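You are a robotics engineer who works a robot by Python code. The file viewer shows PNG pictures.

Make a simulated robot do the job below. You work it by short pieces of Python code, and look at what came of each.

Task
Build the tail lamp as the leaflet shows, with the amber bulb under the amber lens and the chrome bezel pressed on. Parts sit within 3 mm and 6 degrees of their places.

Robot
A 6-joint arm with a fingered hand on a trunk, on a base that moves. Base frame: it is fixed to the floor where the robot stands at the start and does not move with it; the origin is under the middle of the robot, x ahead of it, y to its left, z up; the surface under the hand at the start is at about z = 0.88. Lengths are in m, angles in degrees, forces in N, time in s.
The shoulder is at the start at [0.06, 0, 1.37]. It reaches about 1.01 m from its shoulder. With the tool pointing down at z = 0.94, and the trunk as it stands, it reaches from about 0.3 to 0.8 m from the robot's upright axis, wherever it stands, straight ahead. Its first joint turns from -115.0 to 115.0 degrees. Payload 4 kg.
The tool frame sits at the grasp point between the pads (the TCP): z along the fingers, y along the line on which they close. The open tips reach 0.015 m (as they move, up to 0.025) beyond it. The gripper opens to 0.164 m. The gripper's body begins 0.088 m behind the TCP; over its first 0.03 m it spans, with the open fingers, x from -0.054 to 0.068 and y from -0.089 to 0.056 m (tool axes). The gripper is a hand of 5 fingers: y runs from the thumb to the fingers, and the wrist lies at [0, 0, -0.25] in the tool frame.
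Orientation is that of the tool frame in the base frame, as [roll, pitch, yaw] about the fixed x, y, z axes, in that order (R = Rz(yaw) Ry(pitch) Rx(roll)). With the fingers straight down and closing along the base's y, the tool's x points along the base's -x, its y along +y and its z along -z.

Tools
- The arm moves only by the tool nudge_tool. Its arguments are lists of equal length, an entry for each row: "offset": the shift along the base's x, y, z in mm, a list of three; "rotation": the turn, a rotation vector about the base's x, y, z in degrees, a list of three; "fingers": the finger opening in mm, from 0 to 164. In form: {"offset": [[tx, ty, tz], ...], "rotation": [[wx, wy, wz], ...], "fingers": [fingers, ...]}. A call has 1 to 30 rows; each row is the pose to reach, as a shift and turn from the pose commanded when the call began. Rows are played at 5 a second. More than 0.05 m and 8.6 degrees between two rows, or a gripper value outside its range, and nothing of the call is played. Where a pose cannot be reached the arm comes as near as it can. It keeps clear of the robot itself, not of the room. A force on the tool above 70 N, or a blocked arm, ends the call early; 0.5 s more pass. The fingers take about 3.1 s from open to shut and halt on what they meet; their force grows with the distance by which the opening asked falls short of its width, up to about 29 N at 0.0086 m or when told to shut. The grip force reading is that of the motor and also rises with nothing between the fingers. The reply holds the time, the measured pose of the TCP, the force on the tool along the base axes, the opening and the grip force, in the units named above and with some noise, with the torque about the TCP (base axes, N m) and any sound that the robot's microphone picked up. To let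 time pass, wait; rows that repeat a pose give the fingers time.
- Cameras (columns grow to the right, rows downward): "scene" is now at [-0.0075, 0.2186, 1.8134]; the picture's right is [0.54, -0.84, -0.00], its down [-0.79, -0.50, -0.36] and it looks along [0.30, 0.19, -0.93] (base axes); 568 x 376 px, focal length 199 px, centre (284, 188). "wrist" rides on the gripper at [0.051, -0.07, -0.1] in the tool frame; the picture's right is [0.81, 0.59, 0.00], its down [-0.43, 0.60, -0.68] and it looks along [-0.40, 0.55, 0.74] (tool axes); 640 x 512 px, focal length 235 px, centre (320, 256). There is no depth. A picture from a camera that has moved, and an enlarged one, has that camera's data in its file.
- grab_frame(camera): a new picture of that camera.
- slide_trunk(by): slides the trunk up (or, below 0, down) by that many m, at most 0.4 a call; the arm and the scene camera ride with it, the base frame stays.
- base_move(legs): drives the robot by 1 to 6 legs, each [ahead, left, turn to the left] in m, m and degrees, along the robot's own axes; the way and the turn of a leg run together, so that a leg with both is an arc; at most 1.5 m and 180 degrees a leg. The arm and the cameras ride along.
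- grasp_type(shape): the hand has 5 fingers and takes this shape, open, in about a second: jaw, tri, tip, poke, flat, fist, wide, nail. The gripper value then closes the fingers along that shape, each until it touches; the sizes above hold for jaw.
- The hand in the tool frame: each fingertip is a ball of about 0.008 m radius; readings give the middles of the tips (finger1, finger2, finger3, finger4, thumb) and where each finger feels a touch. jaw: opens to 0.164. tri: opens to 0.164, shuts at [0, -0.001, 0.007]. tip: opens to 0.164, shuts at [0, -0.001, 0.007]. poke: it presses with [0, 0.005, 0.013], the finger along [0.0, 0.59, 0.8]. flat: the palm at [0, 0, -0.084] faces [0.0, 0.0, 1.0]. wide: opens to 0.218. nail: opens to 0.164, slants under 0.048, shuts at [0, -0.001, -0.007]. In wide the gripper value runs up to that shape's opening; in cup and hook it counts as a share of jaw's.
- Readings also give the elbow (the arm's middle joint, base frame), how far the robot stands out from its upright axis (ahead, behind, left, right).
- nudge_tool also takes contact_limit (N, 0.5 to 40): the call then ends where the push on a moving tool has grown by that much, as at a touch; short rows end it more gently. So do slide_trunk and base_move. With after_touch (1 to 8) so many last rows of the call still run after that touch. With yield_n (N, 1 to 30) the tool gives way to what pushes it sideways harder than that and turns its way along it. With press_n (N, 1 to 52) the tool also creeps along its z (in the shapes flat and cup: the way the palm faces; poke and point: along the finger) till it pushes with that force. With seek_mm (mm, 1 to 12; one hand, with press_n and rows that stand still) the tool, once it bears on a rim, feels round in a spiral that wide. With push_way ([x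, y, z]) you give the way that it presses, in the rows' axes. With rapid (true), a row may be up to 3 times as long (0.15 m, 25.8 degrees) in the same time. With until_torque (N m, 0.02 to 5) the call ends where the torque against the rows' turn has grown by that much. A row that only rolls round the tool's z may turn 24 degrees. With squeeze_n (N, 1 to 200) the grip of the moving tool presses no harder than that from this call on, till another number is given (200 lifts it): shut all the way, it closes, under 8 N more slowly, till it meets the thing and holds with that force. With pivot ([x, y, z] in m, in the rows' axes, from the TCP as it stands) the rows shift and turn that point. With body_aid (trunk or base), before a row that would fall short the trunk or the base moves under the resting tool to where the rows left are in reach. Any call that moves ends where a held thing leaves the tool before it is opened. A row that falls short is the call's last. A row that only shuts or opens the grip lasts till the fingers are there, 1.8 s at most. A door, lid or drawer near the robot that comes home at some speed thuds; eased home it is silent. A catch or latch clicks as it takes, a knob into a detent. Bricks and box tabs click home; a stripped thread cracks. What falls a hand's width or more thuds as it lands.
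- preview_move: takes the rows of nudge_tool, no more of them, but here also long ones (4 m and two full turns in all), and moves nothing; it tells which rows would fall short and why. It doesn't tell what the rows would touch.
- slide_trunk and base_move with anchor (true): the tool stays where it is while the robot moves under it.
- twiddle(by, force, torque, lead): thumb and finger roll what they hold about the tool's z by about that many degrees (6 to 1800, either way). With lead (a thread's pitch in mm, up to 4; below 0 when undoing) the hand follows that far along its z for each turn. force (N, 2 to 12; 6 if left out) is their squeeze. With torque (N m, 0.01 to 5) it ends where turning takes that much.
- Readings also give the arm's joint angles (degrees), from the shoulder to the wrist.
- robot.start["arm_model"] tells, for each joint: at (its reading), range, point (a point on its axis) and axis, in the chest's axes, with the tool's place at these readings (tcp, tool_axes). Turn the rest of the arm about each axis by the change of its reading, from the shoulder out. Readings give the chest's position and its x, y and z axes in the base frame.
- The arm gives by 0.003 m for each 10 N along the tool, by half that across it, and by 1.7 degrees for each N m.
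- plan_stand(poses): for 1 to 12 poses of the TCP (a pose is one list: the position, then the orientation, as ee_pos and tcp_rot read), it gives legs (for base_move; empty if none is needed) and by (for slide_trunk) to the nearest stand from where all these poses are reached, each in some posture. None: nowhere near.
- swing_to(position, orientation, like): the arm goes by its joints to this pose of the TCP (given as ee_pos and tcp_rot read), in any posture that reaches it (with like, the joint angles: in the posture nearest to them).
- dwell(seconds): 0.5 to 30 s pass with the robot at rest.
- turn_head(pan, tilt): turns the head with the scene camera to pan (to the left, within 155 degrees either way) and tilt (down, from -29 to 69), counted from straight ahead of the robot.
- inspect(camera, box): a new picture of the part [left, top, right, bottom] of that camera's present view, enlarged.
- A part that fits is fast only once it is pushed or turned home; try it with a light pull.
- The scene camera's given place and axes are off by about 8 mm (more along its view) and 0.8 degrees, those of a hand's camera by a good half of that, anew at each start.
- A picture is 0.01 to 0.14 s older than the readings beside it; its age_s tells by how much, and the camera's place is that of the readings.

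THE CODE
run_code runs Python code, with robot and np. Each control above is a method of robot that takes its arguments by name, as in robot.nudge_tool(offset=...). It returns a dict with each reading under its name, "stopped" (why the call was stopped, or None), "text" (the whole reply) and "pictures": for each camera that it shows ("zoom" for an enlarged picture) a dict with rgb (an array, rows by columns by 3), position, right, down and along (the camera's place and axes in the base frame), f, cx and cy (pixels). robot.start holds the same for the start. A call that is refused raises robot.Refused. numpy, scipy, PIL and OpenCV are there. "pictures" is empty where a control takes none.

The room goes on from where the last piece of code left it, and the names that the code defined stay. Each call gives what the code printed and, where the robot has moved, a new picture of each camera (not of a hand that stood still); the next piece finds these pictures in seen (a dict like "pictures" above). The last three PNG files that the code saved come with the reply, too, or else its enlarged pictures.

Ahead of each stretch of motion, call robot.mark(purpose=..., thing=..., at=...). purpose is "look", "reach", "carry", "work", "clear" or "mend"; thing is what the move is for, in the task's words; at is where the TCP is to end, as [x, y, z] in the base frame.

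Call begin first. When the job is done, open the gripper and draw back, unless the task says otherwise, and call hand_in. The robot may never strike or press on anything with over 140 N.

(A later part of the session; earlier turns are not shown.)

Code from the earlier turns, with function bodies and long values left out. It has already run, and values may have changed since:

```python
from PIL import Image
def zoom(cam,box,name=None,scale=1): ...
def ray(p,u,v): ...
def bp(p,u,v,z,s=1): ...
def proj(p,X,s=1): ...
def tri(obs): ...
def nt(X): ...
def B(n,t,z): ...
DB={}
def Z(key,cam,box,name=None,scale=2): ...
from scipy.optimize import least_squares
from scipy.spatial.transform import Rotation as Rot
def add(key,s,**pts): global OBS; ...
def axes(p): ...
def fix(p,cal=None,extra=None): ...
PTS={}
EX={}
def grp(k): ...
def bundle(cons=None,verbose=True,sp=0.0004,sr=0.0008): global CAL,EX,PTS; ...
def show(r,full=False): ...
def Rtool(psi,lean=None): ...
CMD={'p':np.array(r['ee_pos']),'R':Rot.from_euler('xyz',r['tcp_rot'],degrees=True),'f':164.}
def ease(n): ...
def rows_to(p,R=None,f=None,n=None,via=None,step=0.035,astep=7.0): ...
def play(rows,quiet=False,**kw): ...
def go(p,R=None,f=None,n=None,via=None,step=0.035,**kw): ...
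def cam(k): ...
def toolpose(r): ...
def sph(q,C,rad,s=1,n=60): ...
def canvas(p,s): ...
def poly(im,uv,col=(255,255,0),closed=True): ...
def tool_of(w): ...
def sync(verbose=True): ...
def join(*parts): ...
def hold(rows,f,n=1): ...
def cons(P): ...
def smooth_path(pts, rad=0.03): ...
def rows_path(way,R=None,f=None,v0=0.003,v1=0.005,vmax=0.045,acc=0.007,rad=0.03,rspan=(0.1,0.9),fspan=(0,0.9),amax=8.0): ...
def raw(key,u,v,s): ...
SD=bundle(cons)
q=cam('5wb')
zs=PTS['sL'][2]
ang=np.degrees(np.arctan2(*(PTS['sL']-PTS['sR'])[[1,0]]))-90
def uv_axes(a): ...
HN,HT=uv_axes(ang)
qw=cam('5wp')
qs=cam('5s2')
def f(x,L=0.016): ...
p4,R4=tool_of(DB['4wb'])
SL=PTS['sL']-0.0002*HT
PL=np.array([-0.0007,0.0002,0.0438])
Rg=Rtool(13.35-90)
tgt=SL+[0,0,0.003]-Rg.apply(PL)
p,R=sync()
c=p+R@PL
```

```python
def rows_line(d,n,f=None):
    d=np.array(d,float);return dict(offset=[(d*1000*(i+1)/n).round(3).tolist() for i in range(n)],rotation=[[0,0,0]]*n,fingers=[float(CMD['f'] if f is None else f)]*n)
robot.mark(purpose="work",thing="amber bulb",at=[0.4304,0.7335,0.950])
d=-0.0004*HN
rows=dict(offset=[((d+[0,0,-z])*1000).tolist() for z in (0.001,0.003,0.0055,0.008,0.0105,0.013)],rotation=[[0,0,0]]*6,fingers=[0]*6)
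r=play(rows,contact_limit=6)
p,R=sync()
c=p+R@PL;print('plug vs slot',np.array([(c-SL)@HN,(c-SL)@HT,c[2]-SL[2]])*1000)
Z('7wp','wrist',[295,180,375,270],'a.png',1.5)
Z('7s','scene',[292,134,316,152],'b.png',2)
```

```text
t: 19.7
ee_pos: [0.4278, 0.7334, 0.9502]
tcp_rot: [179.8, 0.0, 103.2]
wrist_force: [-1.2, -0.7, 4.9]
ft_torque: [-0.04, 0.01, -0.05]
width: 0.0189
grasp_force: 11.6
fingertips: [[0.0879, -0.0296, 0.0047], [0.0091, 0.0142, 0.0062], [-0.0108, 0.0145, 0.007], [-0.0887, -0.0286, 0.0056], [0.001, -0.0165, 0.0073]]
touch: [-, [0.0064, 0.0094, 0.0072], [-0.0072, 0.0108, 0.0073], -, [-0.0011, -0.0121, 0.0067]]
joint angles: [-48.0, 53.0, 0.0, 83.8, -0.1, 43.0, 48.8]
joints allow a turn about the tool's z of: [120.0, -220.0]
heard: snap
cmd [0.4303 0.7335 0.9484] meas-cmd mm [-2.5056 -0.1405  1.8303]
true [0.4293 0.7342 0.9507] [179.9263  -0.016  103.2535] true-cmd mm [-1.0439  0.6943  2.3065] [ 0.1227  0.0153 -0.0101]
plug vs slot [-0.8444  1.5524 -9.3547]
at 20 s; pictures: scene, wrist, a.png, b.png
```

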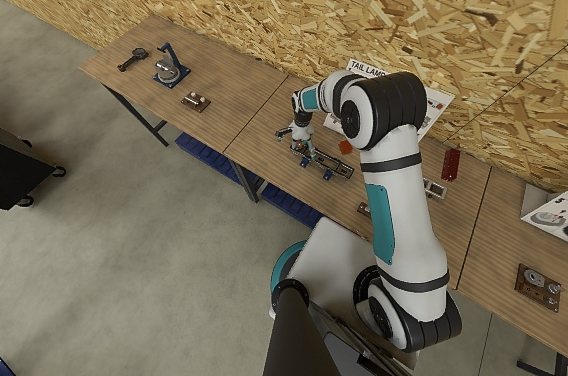

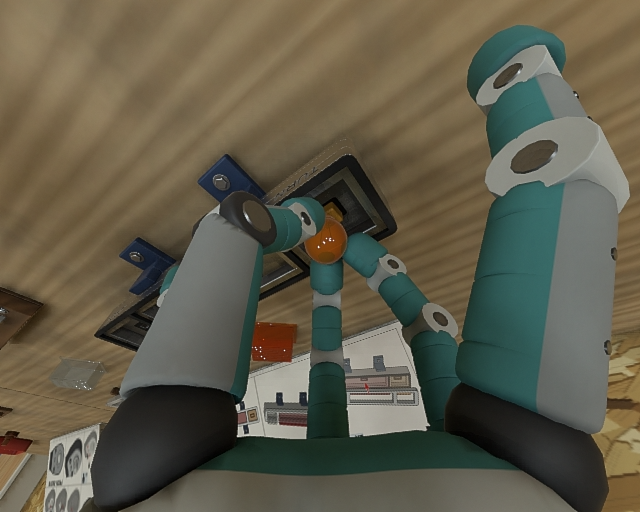

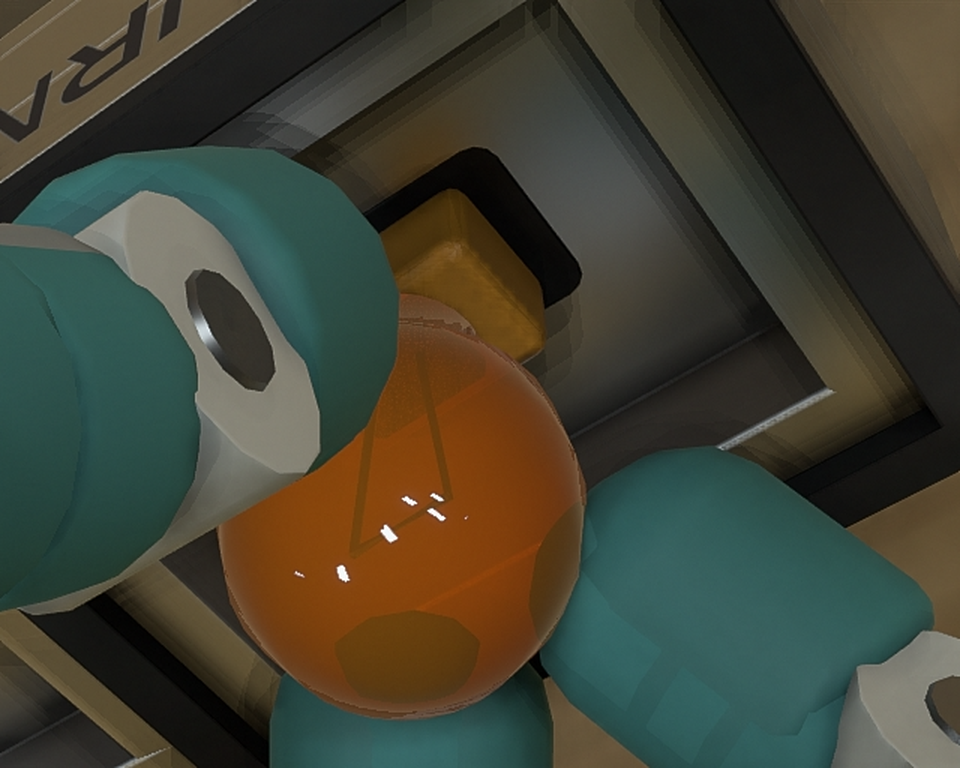

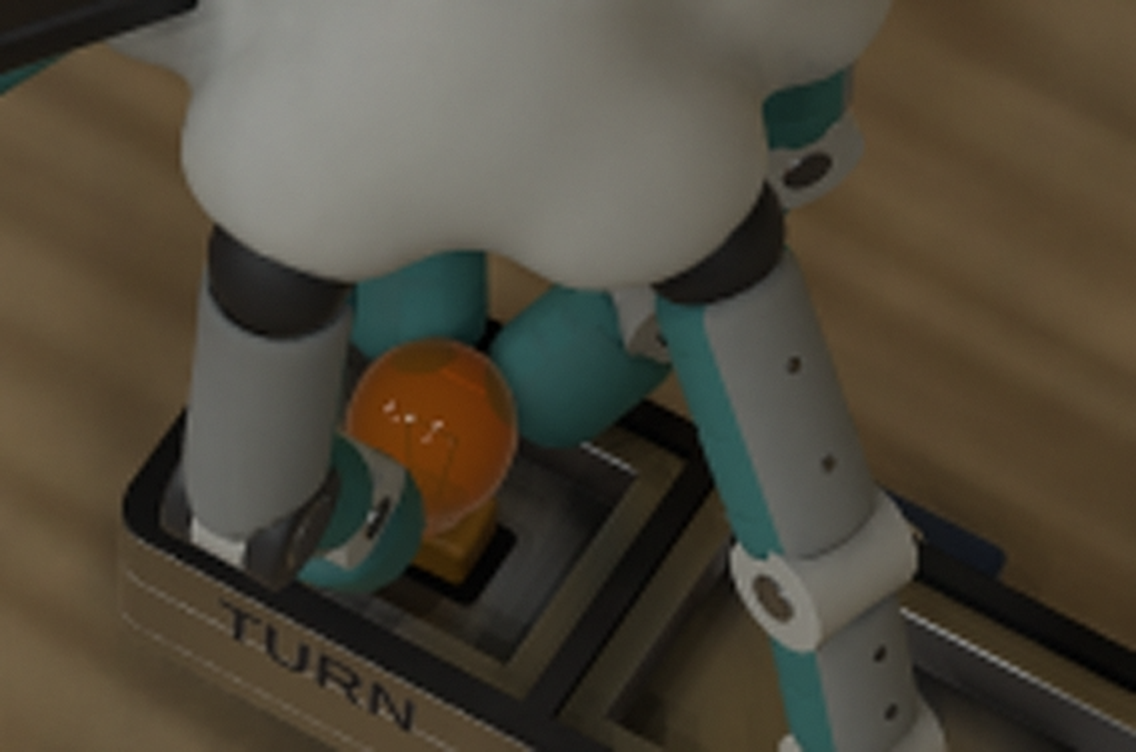

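```python
robot.mark(purpose="work",thing="amber bulb",at=[0.4293,0.7342,0.952])
r=play(dict(offset=[[0,0,2.2],[0,0,4.2]],rotation=[[0,0,0]]*2,fingers=[0]*2))
p,R=sync()
Z('8wp','wrist',[295,180,375,270],'a.png',1.5)
```

```text
t: 20.3
ee_pos: [0.4305, 0.7322, 0.9508]
tcp_rot: [179.9, 0.1, 103.2]
wrist_force: [-2.2, 1.0, -2.7]
ft_torque: [0.0, 0.04, -0.05]
width: 0.0188
grasp_force: 11.9
fingertips: [[0.0879, -0.0296, 0.0047], [0.0103, 0.0135, 0.006], [-0.0108, 0.0145, 0.007], [-0.0887, -0.0286, 0.0056], [0.001, -0.0165, 0.0073]]
touch: [-, [0.0066, 0.0106, 0.007], [-0.0069, 0.0116, 0.0073], -, [-0.0008, -0.0118, 0.0074]]
joint angles: [-47.9, 52.8, 0.0, 83.9, 0.0, 43.2, 48.7]
joints allow a turn about the tool's z of: [120.0, -220.0]
cmd [0.4293 0.7342 0.9549] meas-cmd mm [ 1.2383 -2.0348 -4.0762]
true [0.429  0.7344 0.9519] [179.9288   0.1192 103.2065] true-cmd mm [-0.2778  0.2033 -2.9822] [-0.1322 -0.0286 -0.047 ]
at 20 s; pictures: scene, wrist, a.png
```

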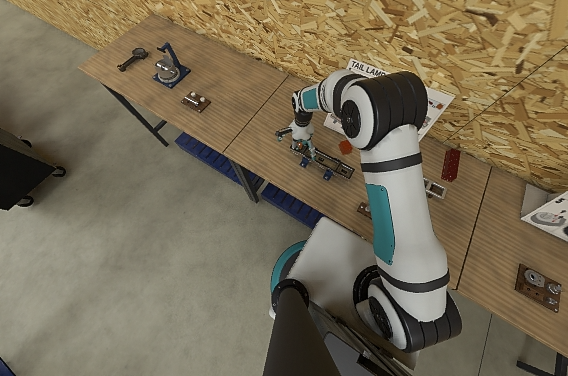

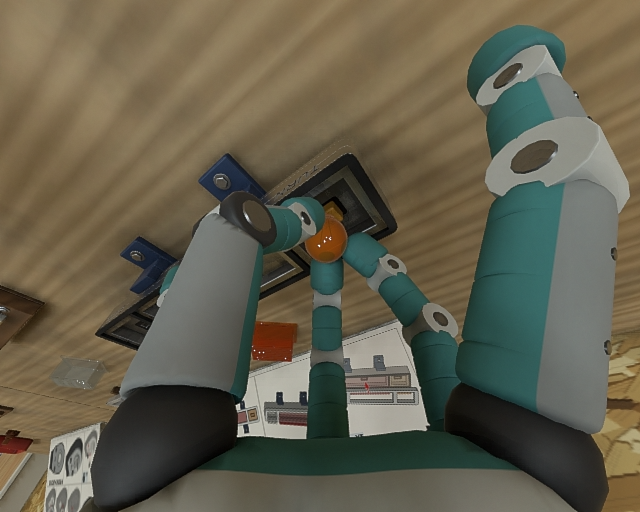

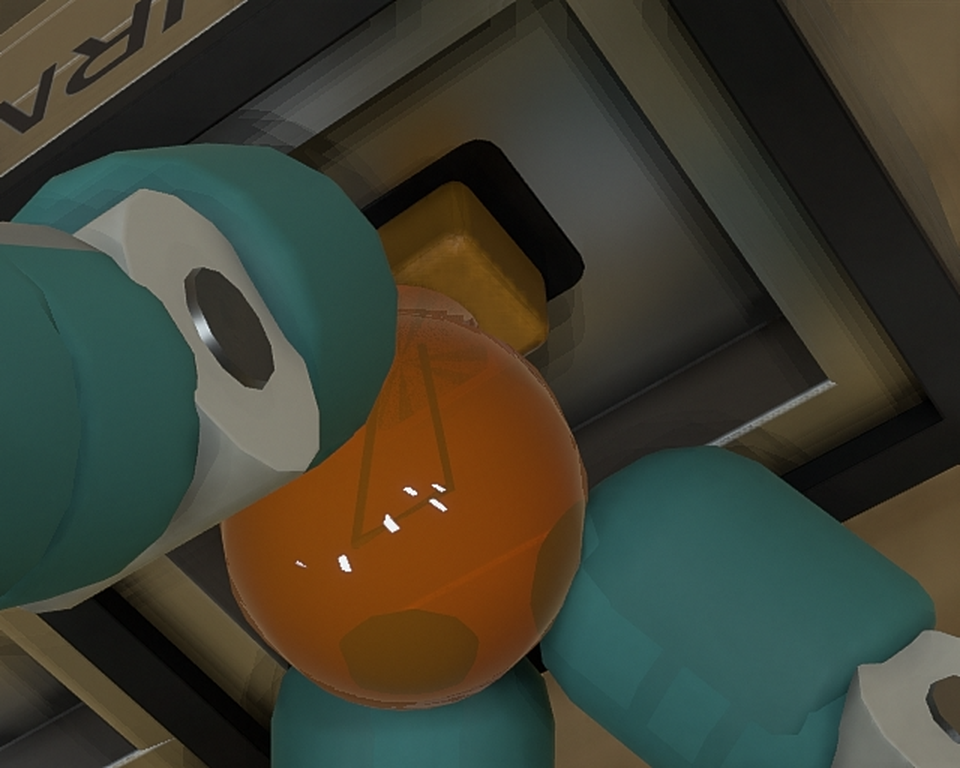

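```python
def cat(a,b):
    # b is relative to the same start
    return join(a,b)
def release_rows(f): return dict(offset=[[0,0,0]],rotation=[[0,0,0]],fingers=[float(f)])
b1=PTS['b1'];tgt=np.r_[b1[:2],0.9325]
robot.mark(purpose="clear",thing="amber bulb",at=list(CMD['p']+[0,0,0.04]))
r=play(release_rows(41),quiet=True);print(r['width'],r['wrist_force'],r['stopped'])
sync()
robot.mark(purpose="reach",thing="clear bulb",at=list(tgt))
rows=rows_path([np.r_[CMD['p'][:2],1.005],np.r_[b1[:2],1.0],tgt],Rtool(13.55-90),41,v0=0.006,v1=0.004,acc=0.008,rad=0.03)
print(np.array(rows['offset']).round(0).tolist())
r=play(rows)
p,R=sync();print('bulb in tool',(b1-p)@R*1000)
Z('9wb','wrist',[265,170,385,290],'a.png',1.5)
Z('9s','scene',[286,134,360,186],'b.png',2)
```

```text
0.0413 [0.4, 0.7, -0.7] None
true [0.4311 0.7327 0.9543] [179.8547   0.0671 103.1238] true-cmd mm [ 2.1564 -1.6978  2.4446] [ 0.0676 -0.0603 -0.0827]
[[0.0, 0.0, 6.0], [0.0, 0.0, 19.0], [-0.0, -9.0, 36.0], [-0.0, -35.0, 46.0], [-1.0, -70.0, 49.0], [-1.0, -112.0, 49.0], [-2.0, -154.0, 49.0], [-3.0, -196.0, 48.0], [-3.0, -238.0, 48.0], [-4.0, -280.0, 47.0], [-4.0, -322.0, 47.0], [-5.0, -363.0, 43.0], [-5.0, -394.0, 33.0], [-5.0, -406.0, 12.0], [-5.0, -406.0, -7.0], [-5.0, -406.0, -18.0], [-5.0, -406.0, -22.0]]
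t: 25.5
ee_pos: [0.4257, 0.3251, 0.9323]
tcp_rot: [-180.0, 0.1, 103.9]
wrist_force: [0.2, 0.3, -0.1]
ft_torque: [0.01, -0.03, -0.02]
width: 0.0414
grasp_force: 0.1
fingertips: [[0.113, -0.0376, -0.0108], [0.0172, 0.0231, 0.0061], [-0.0161, 0.0228, 0.0068], [-0.1105, -0.0357, -0.0086], [0.0005, -0.0293, 0.0059]]
joint angles: [-11.3, 30.0, 0.0, 140.8, -0.1, 9.2, 11.5]
joints allow a turn about the tool's z of: [160.0, -180.0]
cmd [0.4259 0.3269 0.9325] meas-cmd mm [-0.1623 -1.7652 -0.1995]
true [0.4257 0.3259 0.9324] [-179.8507    0.0439  103.897 ] true-cmd mm [-0.1822 -0.9225 -0.1432] [-0.0781  0.1346  0.3469]
bulb in tool [0.8576 0.4181 7.3296]
at 26 s; pictures: scene, wrist, a.png, b.png
```

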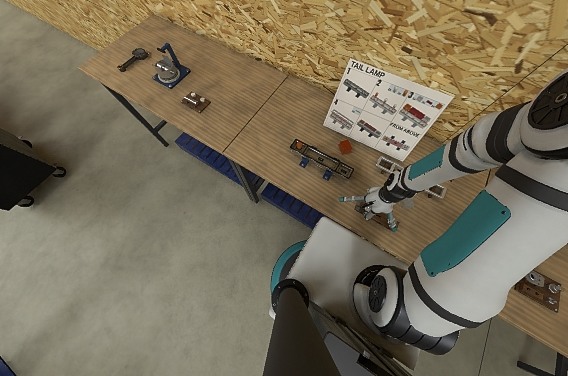

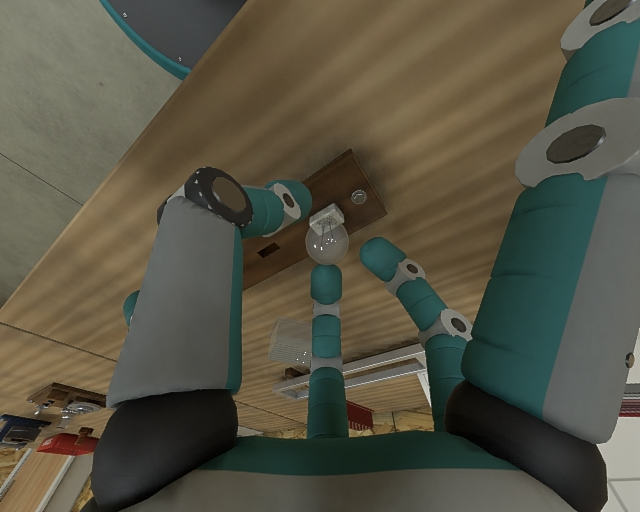

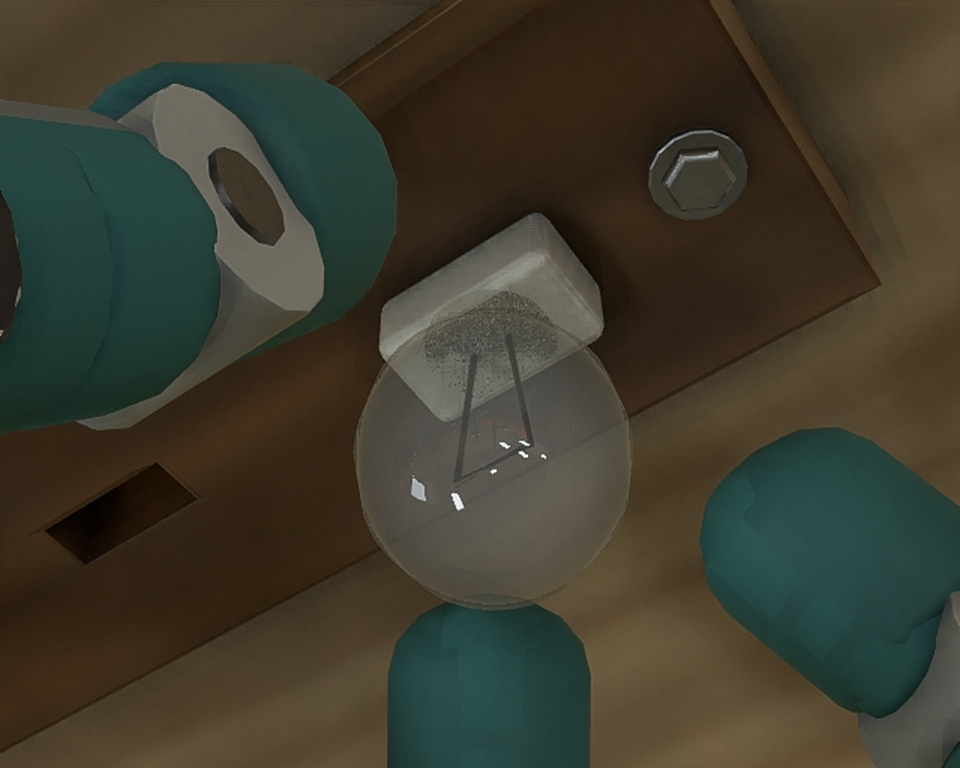

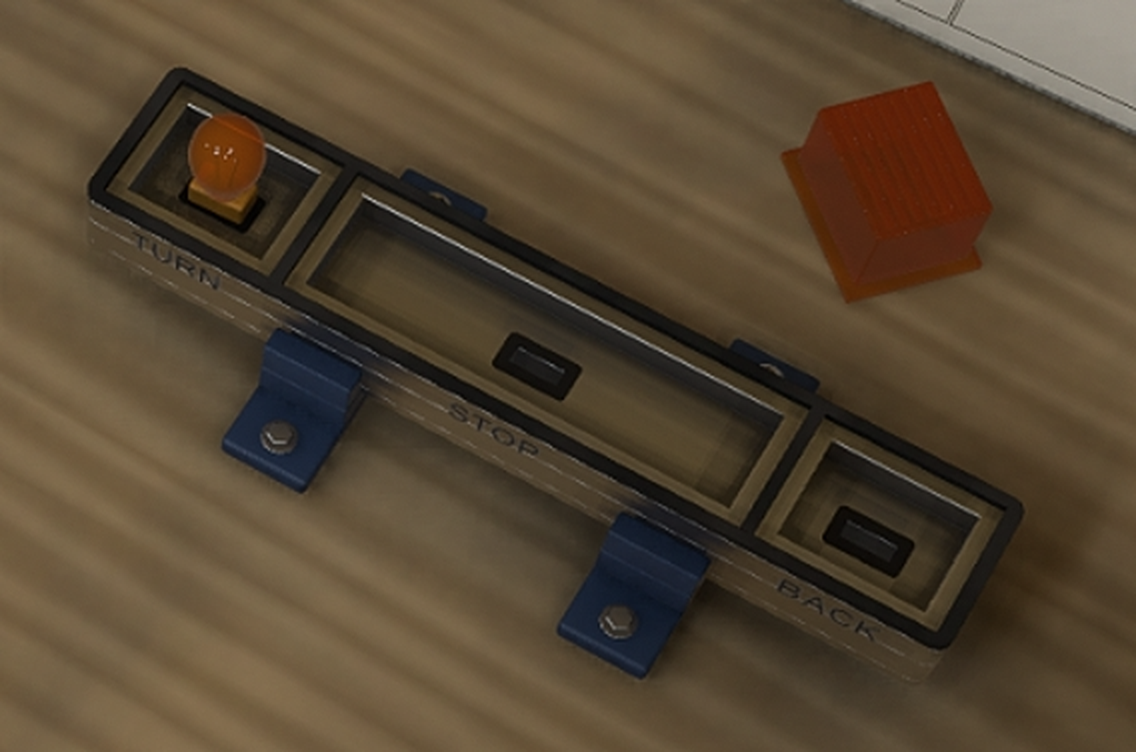

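```python
q=cam('9wb');print('globe in picture vs model',proj(q,PTS['b1'],1.5))
tgt=np.r_[b1[:2],0.9325]
rows=rows_to(tgt,Rtool(13.7-90),32,n=1)
r=play(join(rows,hold(rows,0,3)),squeeze_n=12)
p,R=sync();print('bulb in tool',(b1-p)@R*1000)
Z('10wp','wrist',[305,175,365,235],'a.png',1.5)
ok=0.016<r['width']<0.024 and not r['stopped']
if ok:
    yaw_at=Rot.from_matrix(R).as_euler('xyz',degrees=True)[2]
    PL=(np.r_[b1[:2],0.8887]-p)@R+[-0.0004,0.0006,0];print(PL)
    Rg=Rtool(yaw_at-180+0.03)
    SM=PTS['sM']-0.0002*HT
    pre=SM+[0,0,0.007]-Rg.apply(PL)
    rows=rows_path([np.r_[CMD['p'][:2],1.008],np.r_[pre[:2],1.008],pre],Rg,0,v1=0.003)
    print(np.array(rows['offset']).round(0).tolist())
    robot.mark(purpose="carry",thing="clear bulb",at=[SM[0],SM[1],0.951])
    r=play(rows)
    p,R=sync()
    c=p+R@PL;print('plug vs slot',np.array([(c-SM)@HN,(c-SM)@HT,c[2]-SM[2]])*1000)
    Z('11wp','wrist',[305,175,365,235],'b.png',1.5)
    Z('11s','scene',[310,145,334,163],'c.png',2)
```

```text
globe in picture vs model [500.0541 449.6867]
t: 27.4
ee_pos: [0.4258, 0.3272, 0.9328]
tcp_rot: [180.0, 0.2, 103.8]
wrist_force: [0.3, -0.4, 1.3]
mean force: [0.32, -0.04, 1.24]
ft_torque: [-0.03, 0.0, 0.01]
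width: 0.0201
grasp_force: 8.2
fingertips: [[0.1027, -0.0336, -0.0019], [0.0091, 0.0126, 0.0064], [-0.0103, 0.0137, 0.0065], [-0.1017, -0.033, -0.0016], [-0.0006, -0.0192, 0.0065]]
touch: [-, [0.005, 0.0081, 0.0059], [-0.0075, 0.0099, 0.0082], -, [-0.0011, -0.0142, 0.0064]]
joint angles: [-11.5, 29.9, 0.0, 140.8, -0.2, 9.3, 11.9]
joints allow a turn about the tool's z of: [160.0, -180.0]
cmd [0.4259 0.3269 0.9325] meas-cmd mm [-0.0631  0.3342  0.2996]
true [0.4255 0.3281 0.9343] [179.9875   0.1563 103.8457] true-cmd mm [-0.3905  1.2824  1.7548] [-0.1489 -0.0494  0.1458]
bulb in tool [-1.3135  0.0699  9.2337]
[-0.0016  0.0007  0.0456]
[[0.0, 0.0, 3.0], [0.0, 0.0, 13.0], [0.0, 0.0, 29.0], [0.0, 2.0, 52.0], [3.0, 27.0, 68.0], [7.0, 64.0, 73.0], [12.0, 107.0, 74.0], [16.0, 151.0, 74.0], [21.0, 195.0, 74.0], [25.0, 232.0, 73.0], [28.0, 262.0, 69.0], [31.0, 283.0, 60.0], [32.0, 293.0, 47.0], [32.0, 293.0, 37.0], [32.0, 293.0, 35.0]]
t: 30.7
ee_pos: [0.4585, 0.62, 0.9673]
tcp_rot: [179.9, -0.2, 103.8]
wrist_force: [0.1, -0.3, -1.3]
ft_torque: [0.01, -0.03, -0.02]
width: 0.0201
grasp_force: 8.1
fingertips: [[0.0898, -0.0291, 0.005], [0.0091, 0.0126, 0.0056], [-0.0095, 0.0135, 0.0063], [-0.0887, -0.0286, 0.0045], [-0.0003, -0.0193, 0.0079]]
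touch: [-, [0.0055, 0.0082, 0.0067], [-0.0075, 0.0092, 0.0078], -, [-0.0006, -0.0148, 0.0073]]
joint angles: [-39.5, 41.8, 0.0, 102.9, 0.3, 35.0, 39.4]
joints allow a turn about the tool's z of: [130.0, -210.0]
cmd [0.4573 0.6211 0.9688] meas-cmd mm [ 1.2454 -1.1332 -1.4882]
true [0.4572 0.621  0.9674] [179.8986  -0.104  103.8258] true-cmd mm [-0.0514 -0.1342 -1.3562] [ 0.1252 -0.0736 -0.0501]
plug vs slot [-0.0025 -0.0364  5.6422]
at 31 s; pictures: scene, wrist, a.png, b.png, c.png
```

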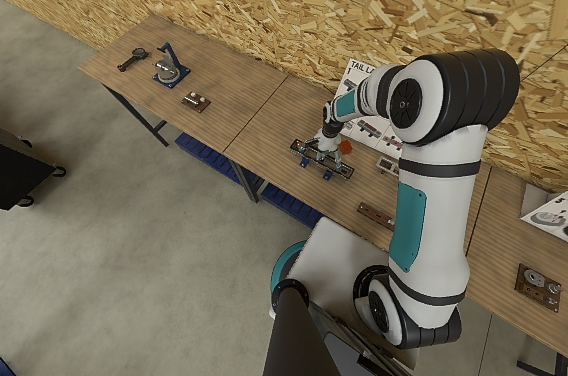

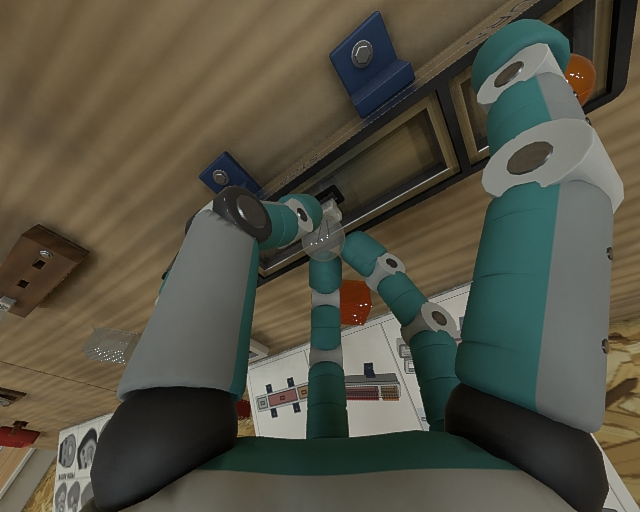

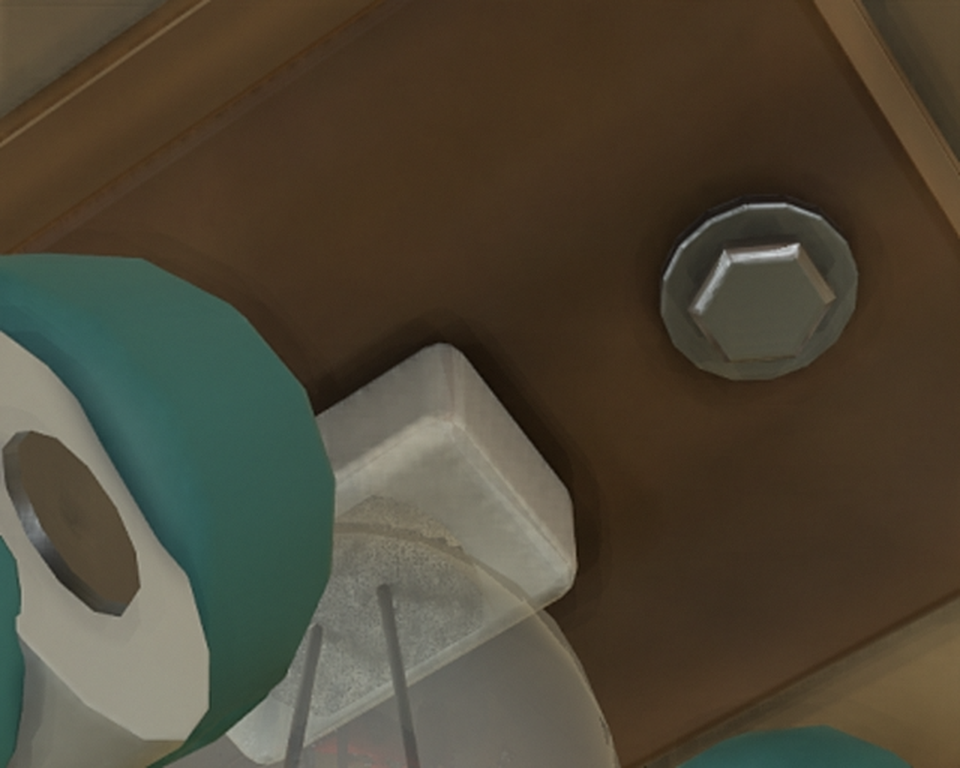

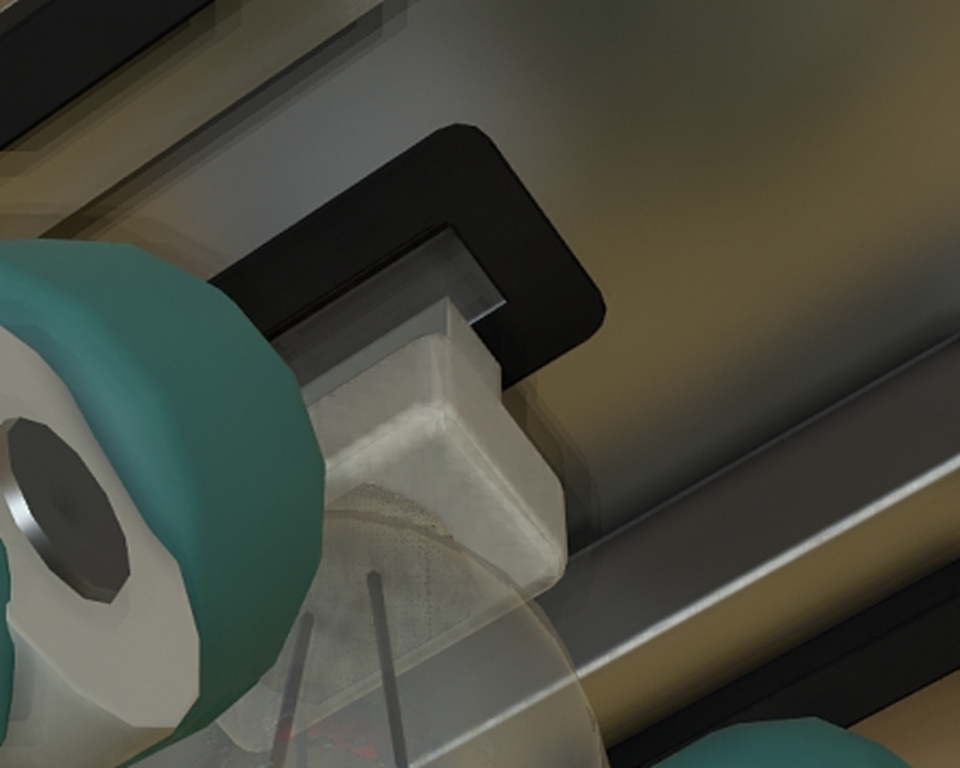

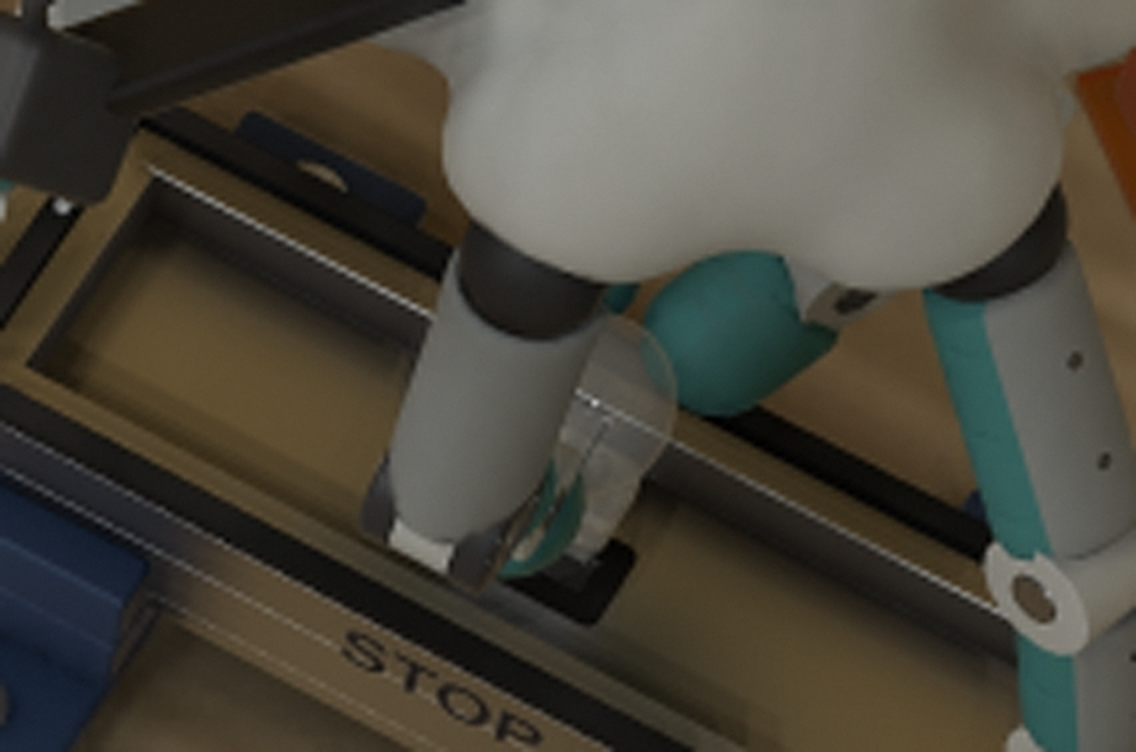

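```python
def plug_vs_slot(key,plug,slot,zt,s=1.5):
    q=cam(key);p,R=tool_of(DB[key]);zp=p[2]-zt;zs=PTS['sL'][2]
    a=np.mean([bp(q,u,v,zp,s) for u,v in plug],0)-HT*0.008
    b=np.mean([bp(q,u,v,zs,s) for u,v in slot],0)-HT*0.0085
    return np.array([(a-b)@HN,(a-b)@HT,zp-zs])*1000,a,b
print('amber ref',plug_vs_slot('6wp',[(453,304),(508,369)],[(464,267),(526,348)],0.0438)[0])
for zt in (0.044,0.045,0.046):
    e,a,b=plug_vs_slot('11wp',[(446,298),(500,363)],[(447,222),(507,300)],zt)
    print(zt,e,(b-SM)*1000,'scene corner',proj(cam('11s'),a-HT*0.008-HN*0.0024,2),'slot corner',proj(cam('11s'),b-HT*0.0085+HN*0.003,2))
im=canvas(DB['11s'],6)[1400:2000,1500:2100];im=np.clip(im*2.2,0,255).astype(np.uint8);Image.fromarray(im).save('a.png')
```

```text
amber ref [ 0.2847 -0.6694  1.3387]
0.044 [-0.2361  0.0212  7.201 ] [-0.5823  0.6019  0.0015] scene corner [584.0574 562.5401] slot corner [597.497  559.7248]
0.045 [ 0.2626 -0.2548  6.201 ] [-0.5823  0.6019  0.0015] scene corner [586.2548 564.3134] slot corner [597.497  559.7248]
0.046 [ 0.7614 -0.5308  5.201 ] [-0.5823  0.6019  0.0015] scene corner [588.4473 566.0827] slot corner [597.497  559.7248]
at 31 s; pictures: a.png
```

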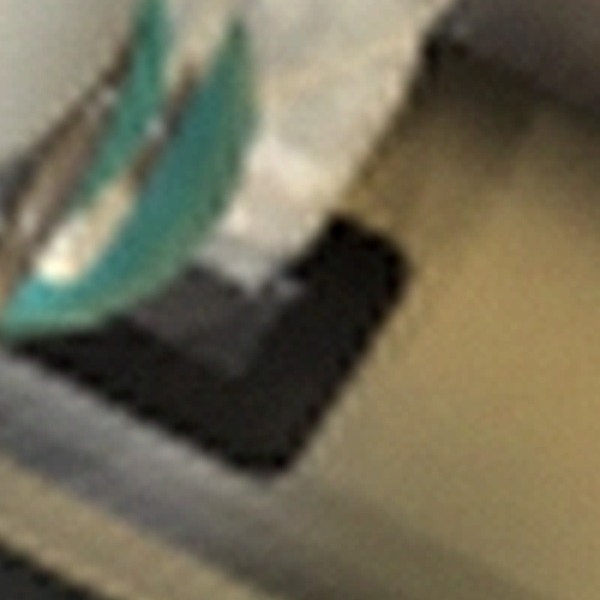

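```python
robot.mark(purpose="work",thing="clear bulb",at=[SM[0],SM[1],0.951])
d=0.0002*HN
zz=(0.002,0.005,0.008,0.011,0.014,0.0165,0.0185)
rows=dict(offset=[((d+[0,0,-z])*1000).tolist() for z in zz],rotation=[[0,0,0]]*len(zz),fingers=[0]*len(zz))
r=play(rows,contact_limit=6)
p,R=sync()
Z('12wp','wrist',[295,180,375,270],'a.png',1.5)
if 'snap' in r['text']:
    r=play(dict(offset=[[0,0,2.0],[0,0,4.0]],rotation=[[0,0,0]]*2,fingers=[0]*2))
    p,R=sync()
    Z('13wp','wrist',[295,180,375,270],'b.png',1.5)
```

```text
t: 32.6
ee_pos: [0.4584, 0.6211, 0.9503]
tcp_rot: [179.8, -0.2, 103.8]
wrist_force: [0.9, -0.4, 3.8]
ft_torque: [0.0, -0.01, 0.01]
width: 0.0203
grasp_force: 11.4
fingertips: [[0.0894, -0.0287, 0.0051], [0.0091, 0.0126, 0.0056], [-0.0111, 0.0135, 0.0055], [-0.0887, -0.0286, 0.0045], [-0.0009, -0.0179, 0.0059]]
touch: [-, [0.0052, 0.0085, 0.0069], [-0.0079, 0.0099, 0.0078], -, [-0.0007, -0.0132, 0.0069]]
joint angles: [-39.6, 44.0, 0.0, 102.3, 0.2, 33.4, 39.5]
joints allow a turn about the tool's z of: [130.0, -210.0]
heard: snap
cmd [0.4574 0.621  0.9489] meas-cmd mm [1.0024 0.0539 1.368 ]
true [0.4588 0.6213 0.95  ] [179.819   -0.1541 103.8007] true-cmd mm [1.4055 0.2357 1.0535] [ 0.0677 -0.0653 -0.0252]
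t: 33.2
ee_pos: [0.4576, 0.6213, 0.9518]
tcp_rot: [179.9, -0.2, 103.8]
wrist_force: [2.4, 0.3, -4.0]
ft_torque: [0.05, 0.0, 0.0]
width: 0.0206
grasp_force: 11.8
fingertips: [[0.0894, -0.0287, 0.0051], [0.0091, 0.0126, 0.0056], [-0.011, 0.0141, 0.0057], [-0.0887, -0.0286, 0.0045], [-0.0009, -0.0179, 0.0059]]
touch: [-, [0.0044, 0.0076, 0.0075], [-0.0078, 0.01, 0.0067], -, [-0.0008, -0.0125, 0.0068]]
joint angles: [-39.5, 43.8, 0.0, 102.4, 0.2, 33.5, 39.5]
joints allow a turn about the tool's z of: [130.0, -210.0]
cmd [0.4588 0.6213 0.954 ] meas-cmd mm [-1.2031  0.0182 -2.1855]
true [0.4568 0.6216 0.9504] [179.9229  -0.0986 103.8856] true-cmd mm [-2.0049  0.282  -3.5786] [-0.0788  0.0876  0.0851]
at 33 s; pictures: scene, wrist, a.png, b.png
```

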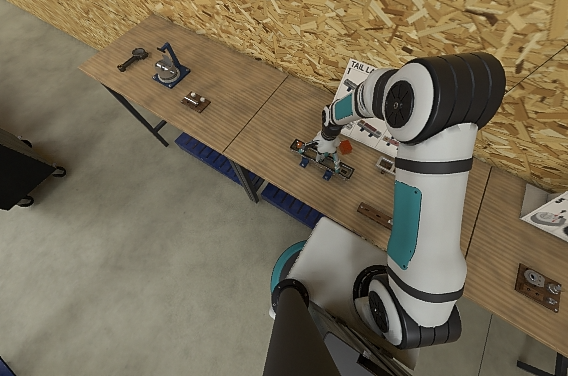

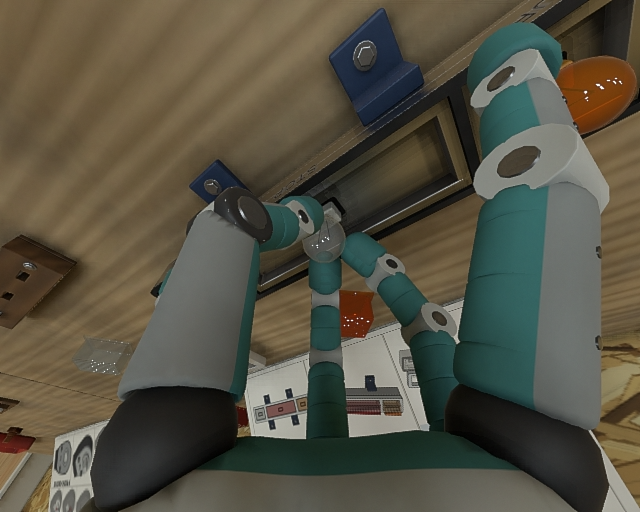

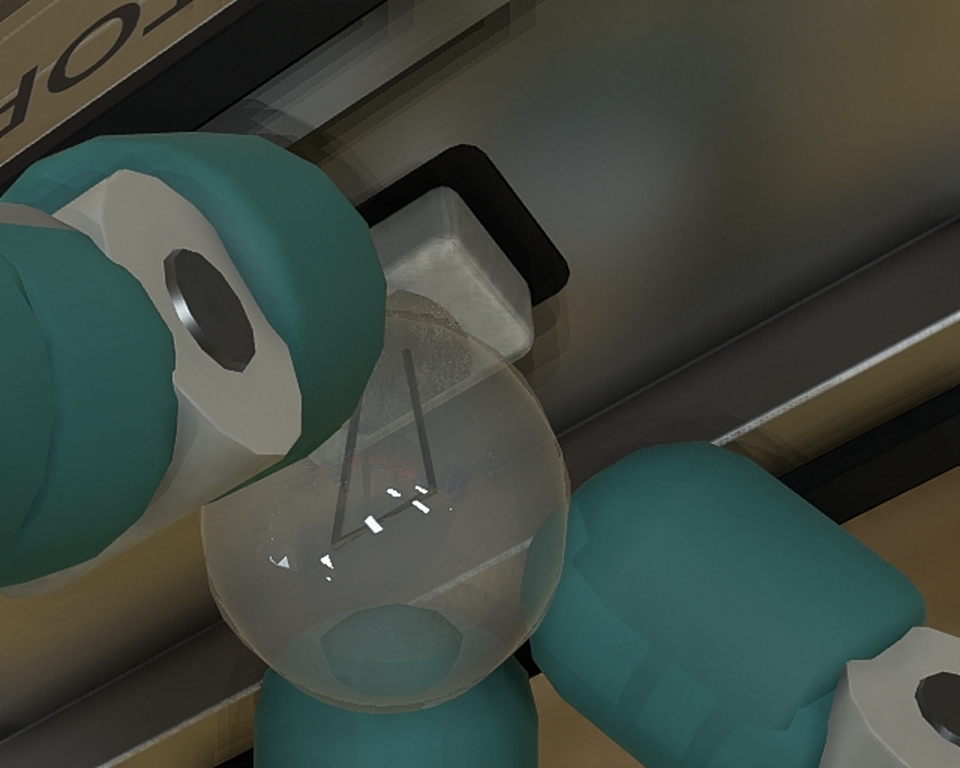

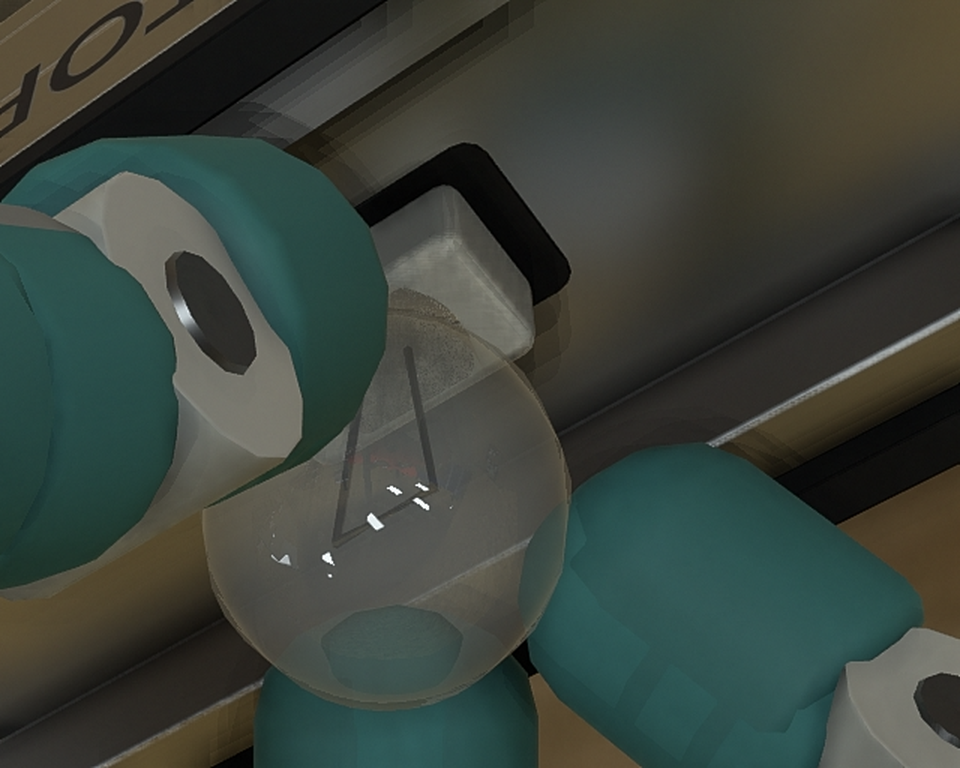

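```python
CMD['p']=CMD['p']+np.array([0.03,-0.31,2.18])/1000
CMD['R']=Rot.from_rotvec([-0.02,0.01,-0.30],degrees=True)*CMD['R']
def look():
    w=robot.grab_frame(camera='wrist')['pictures']['wrist'];p,R=tool_of(w)
    print('cam-derived',p,'-cmd mm',(p-CMD['p'])*1000,(Rot.from_matrix(R)*CMD['R'].inv()).as_rotvec(degrees=True))
    return p,R
b3=PTS['b3'];tgt=np.r_[b3[:2],0.9322]
robot.mark(purpose="clear",thing="clear bulb",at=list(CMD['p']+[0,0,0.04]))
r=play(release_rows(41),quiet=True);print(r['width'],r['wrist_force'],r['stopped'])
robot.mark(purpose="reach",thing="clear bulb",at=list(tgt))
rows=rows_path([np.r_[CMD['p'][:2],1.005],np.r_[b3[:2],1.0],tgt],Rtool(13.55-90),41,v0=0.006,v1=0.004,acc=0.008,rad=0.03)
print(robot.preview_move(**rows)['text'])
r=play(rows)
p,R=look();print('bulb in tool',(b3-p)@R*1000)
Z('14wb','wrist',[265,170,385,290],'a.png',1.5)
Z('14s','scene',[286,134,360,186],'b.png',2)
```

```text
0.0416 [-0.6, -0.1, -0.3] None
every row is in reach
fingertips at the last pose, as now bent (base frame): [[0.389, 0.326, 0.942], [0.469, 0.247, 0.926], [0.477, 0.214, 0.925], [0.442, 0.11, 0.941], [0.424, 0.219, 0.926]]
t: 39.1
ee_pos: [0.4498, 0.225, 0.9332]
tcp_rot: [179.9, -0.2, 103.8]
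wrist_force: [0.5, -0.1, 0.4]
ft_torque: [0.02, 0.0, 0.02]
width: 0.0416
grasp_force: 0.0
fingertips: [[0.1127, -0.0373, -0.0106], [0.0165, 0.0229, 0.0064], [-0.0164, 0.0233, 0.0072], [-0.1107, -0.0364, -0.0085], [-0.0003, -0.028, 0.0067]]
joint angles: [8.1, 29.6, 0.0, 141.5, 1.7, 8.8, -9.6]
joints allow a turn about the tool's z of: [180.0, -160.0]
cmd [0.4506 0.2258 0.9322] meas-cmd mm [-0.7882 -0.7958  1.0001]
cam-derived [0.4507 0.2263 0.933 ] -cmd mm [0.0746 0.5044 0.8344] [ 0.191  -0.031   0.3368]
bulb in tool [-0.4966 -0.2041  7.9892]
at 39 s; pictures: scene, wrist, a.png, b.png
```

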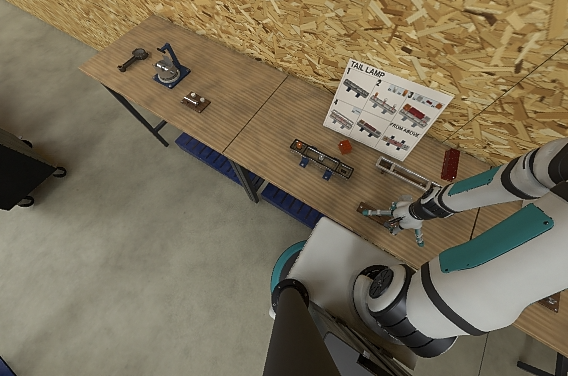

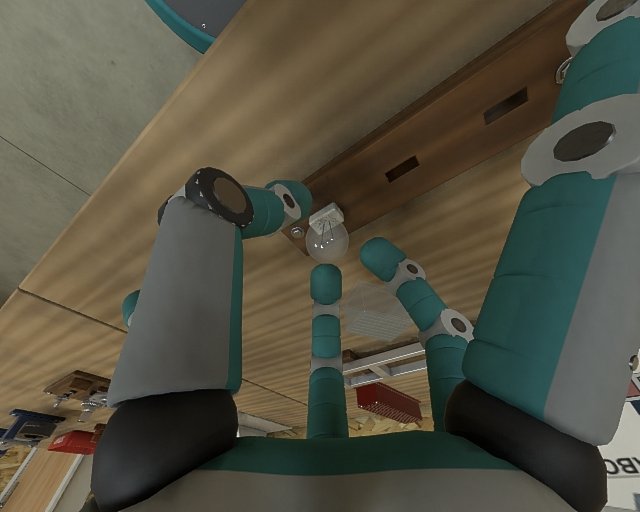

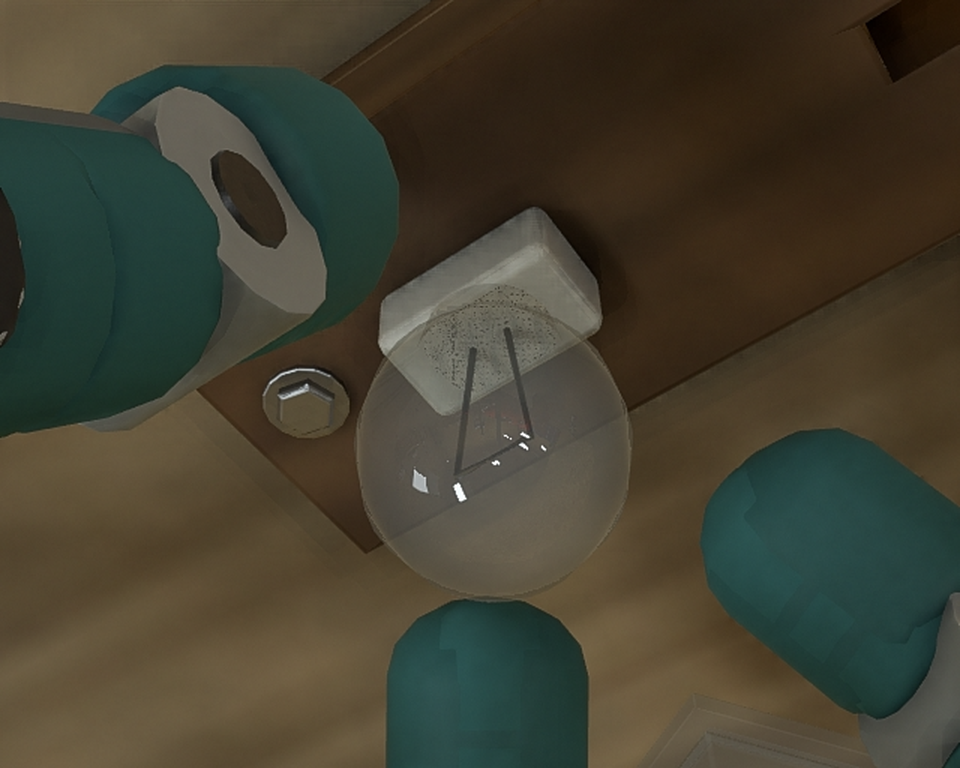

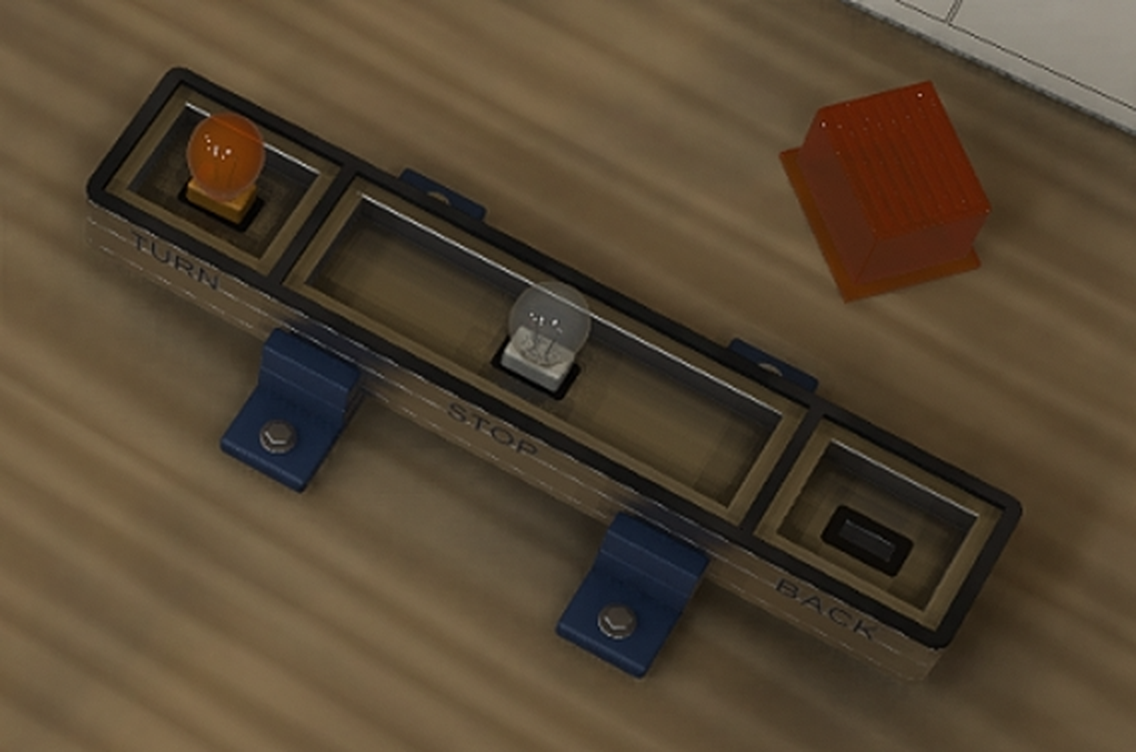

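```python
r=play(dict(offset=[[0,0,0]]*3,rotation=[[0,0,0]]*3,fingers=[0]*3),squeeze_n=12)
Z('15wp','wrist',[305,175,365,235],'a.png',1.5)
ok=0.016<r['width']<0.024 and not r['stopped']
if ok:
    PL=np.array([-0.0006,0.0002,0.044])
    Rg=Rtool(13.6-90)
    SR=PTS['sR']-0.0002*HT
    pre=SR+[0,0,0.006]-Rg.apply(PL)
    rows=rows_path([np.r_[CMD['p'][:2],1.008],np.r_[pre[:2],1.008],pre],Rg,0,v1=0.003)
    robot.mark(purpose="carry",thing="clear bulb",at=[SR[0],SR[1],0.951])
    r=play(rows)
    p,R=look()
    Z('16wp','wrist',[305,175,365,235],'b.png',1.5)
    Z('16s','scene',[331,156,355,174],'c.png',2)
```

```text
t: 41.2
ee_pos: [0.4501, 0.2249, 0.9334]
tcp_rot: [179.9, -0.2, 103.8]
wrist_force: [-0.1, -1.1, 0.0]
mean force: [-0.07, 0.01, 0.24]
ft_torque: [0.04, 0.0, -0.04]
width: 0.0217
grasp_force: 12.3
fingertips: [[0.0983, -0.0316, 0.0012], [0.0099, 0.0143, 0.0058], [-0.0102, 0.0146, 0.0055], [-0.0992, -0.0319, 0.0005], [0.0001, -0.0179, 0.0062]]
touch: [-, [0.0054, 0.0106, 0.0074], [-0.0068, 0.0103, 0.0064], -, [0.0005, -0.0127, 0.007]]
joint angles: [8.1, 29.6, 0.0, 141.4, 1.7, 8.9, -9.6]
joints allow a turn about the tool's z of: [180.0, -160.0]
cmd [0.4506 0.2258 0.9322] meas-cmd mm [-0.4882 -0.8958  1.2001]
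t: 44.7
ee_pos: [0.4861, 0.5083, 0.9674]
tcp_rot: [179.9, -0.2, 103.8]
wrist_force: [-0.1, 0.5, -0.1]
ft_torque: [-0.03, 0.01, 0.0]
width: 0.0215
grasp_force: 12.3
fingertips: [[0.094, -0.0305, 0.0029], [0.0099, 0.0143, 0.0058], [-0.0102, 0.0146, 0.0055], [-0.0895, -0.0288, 0.0043], [0.0001, -0.0179, 0.0062]]
touch: [-, [0.0068, 0.0099, 0.0062], [-0.0071, 0.0105, 0.0064], -, [-0.0003, -0.0124, 0.0071]]
joint angles: [-28.4, 35.5, 0.0, 115.8, 0.4, 28.4, 28.2]
joints allow a turn about the tool's z of: [140.0, -200.0]
cmd [0.485  0.5078 0.9662] meas-cmd mm [1.0808 0.5052 1.1681]
cam-derived [0.4859 0.5082 0.9676] -cmd mm [0.9007 0.3842 1.4033] [ 0.2477 -0.1257  0.2722]
at 45 s; pictures: scene, wrist, a.png, b.png, c.png
```

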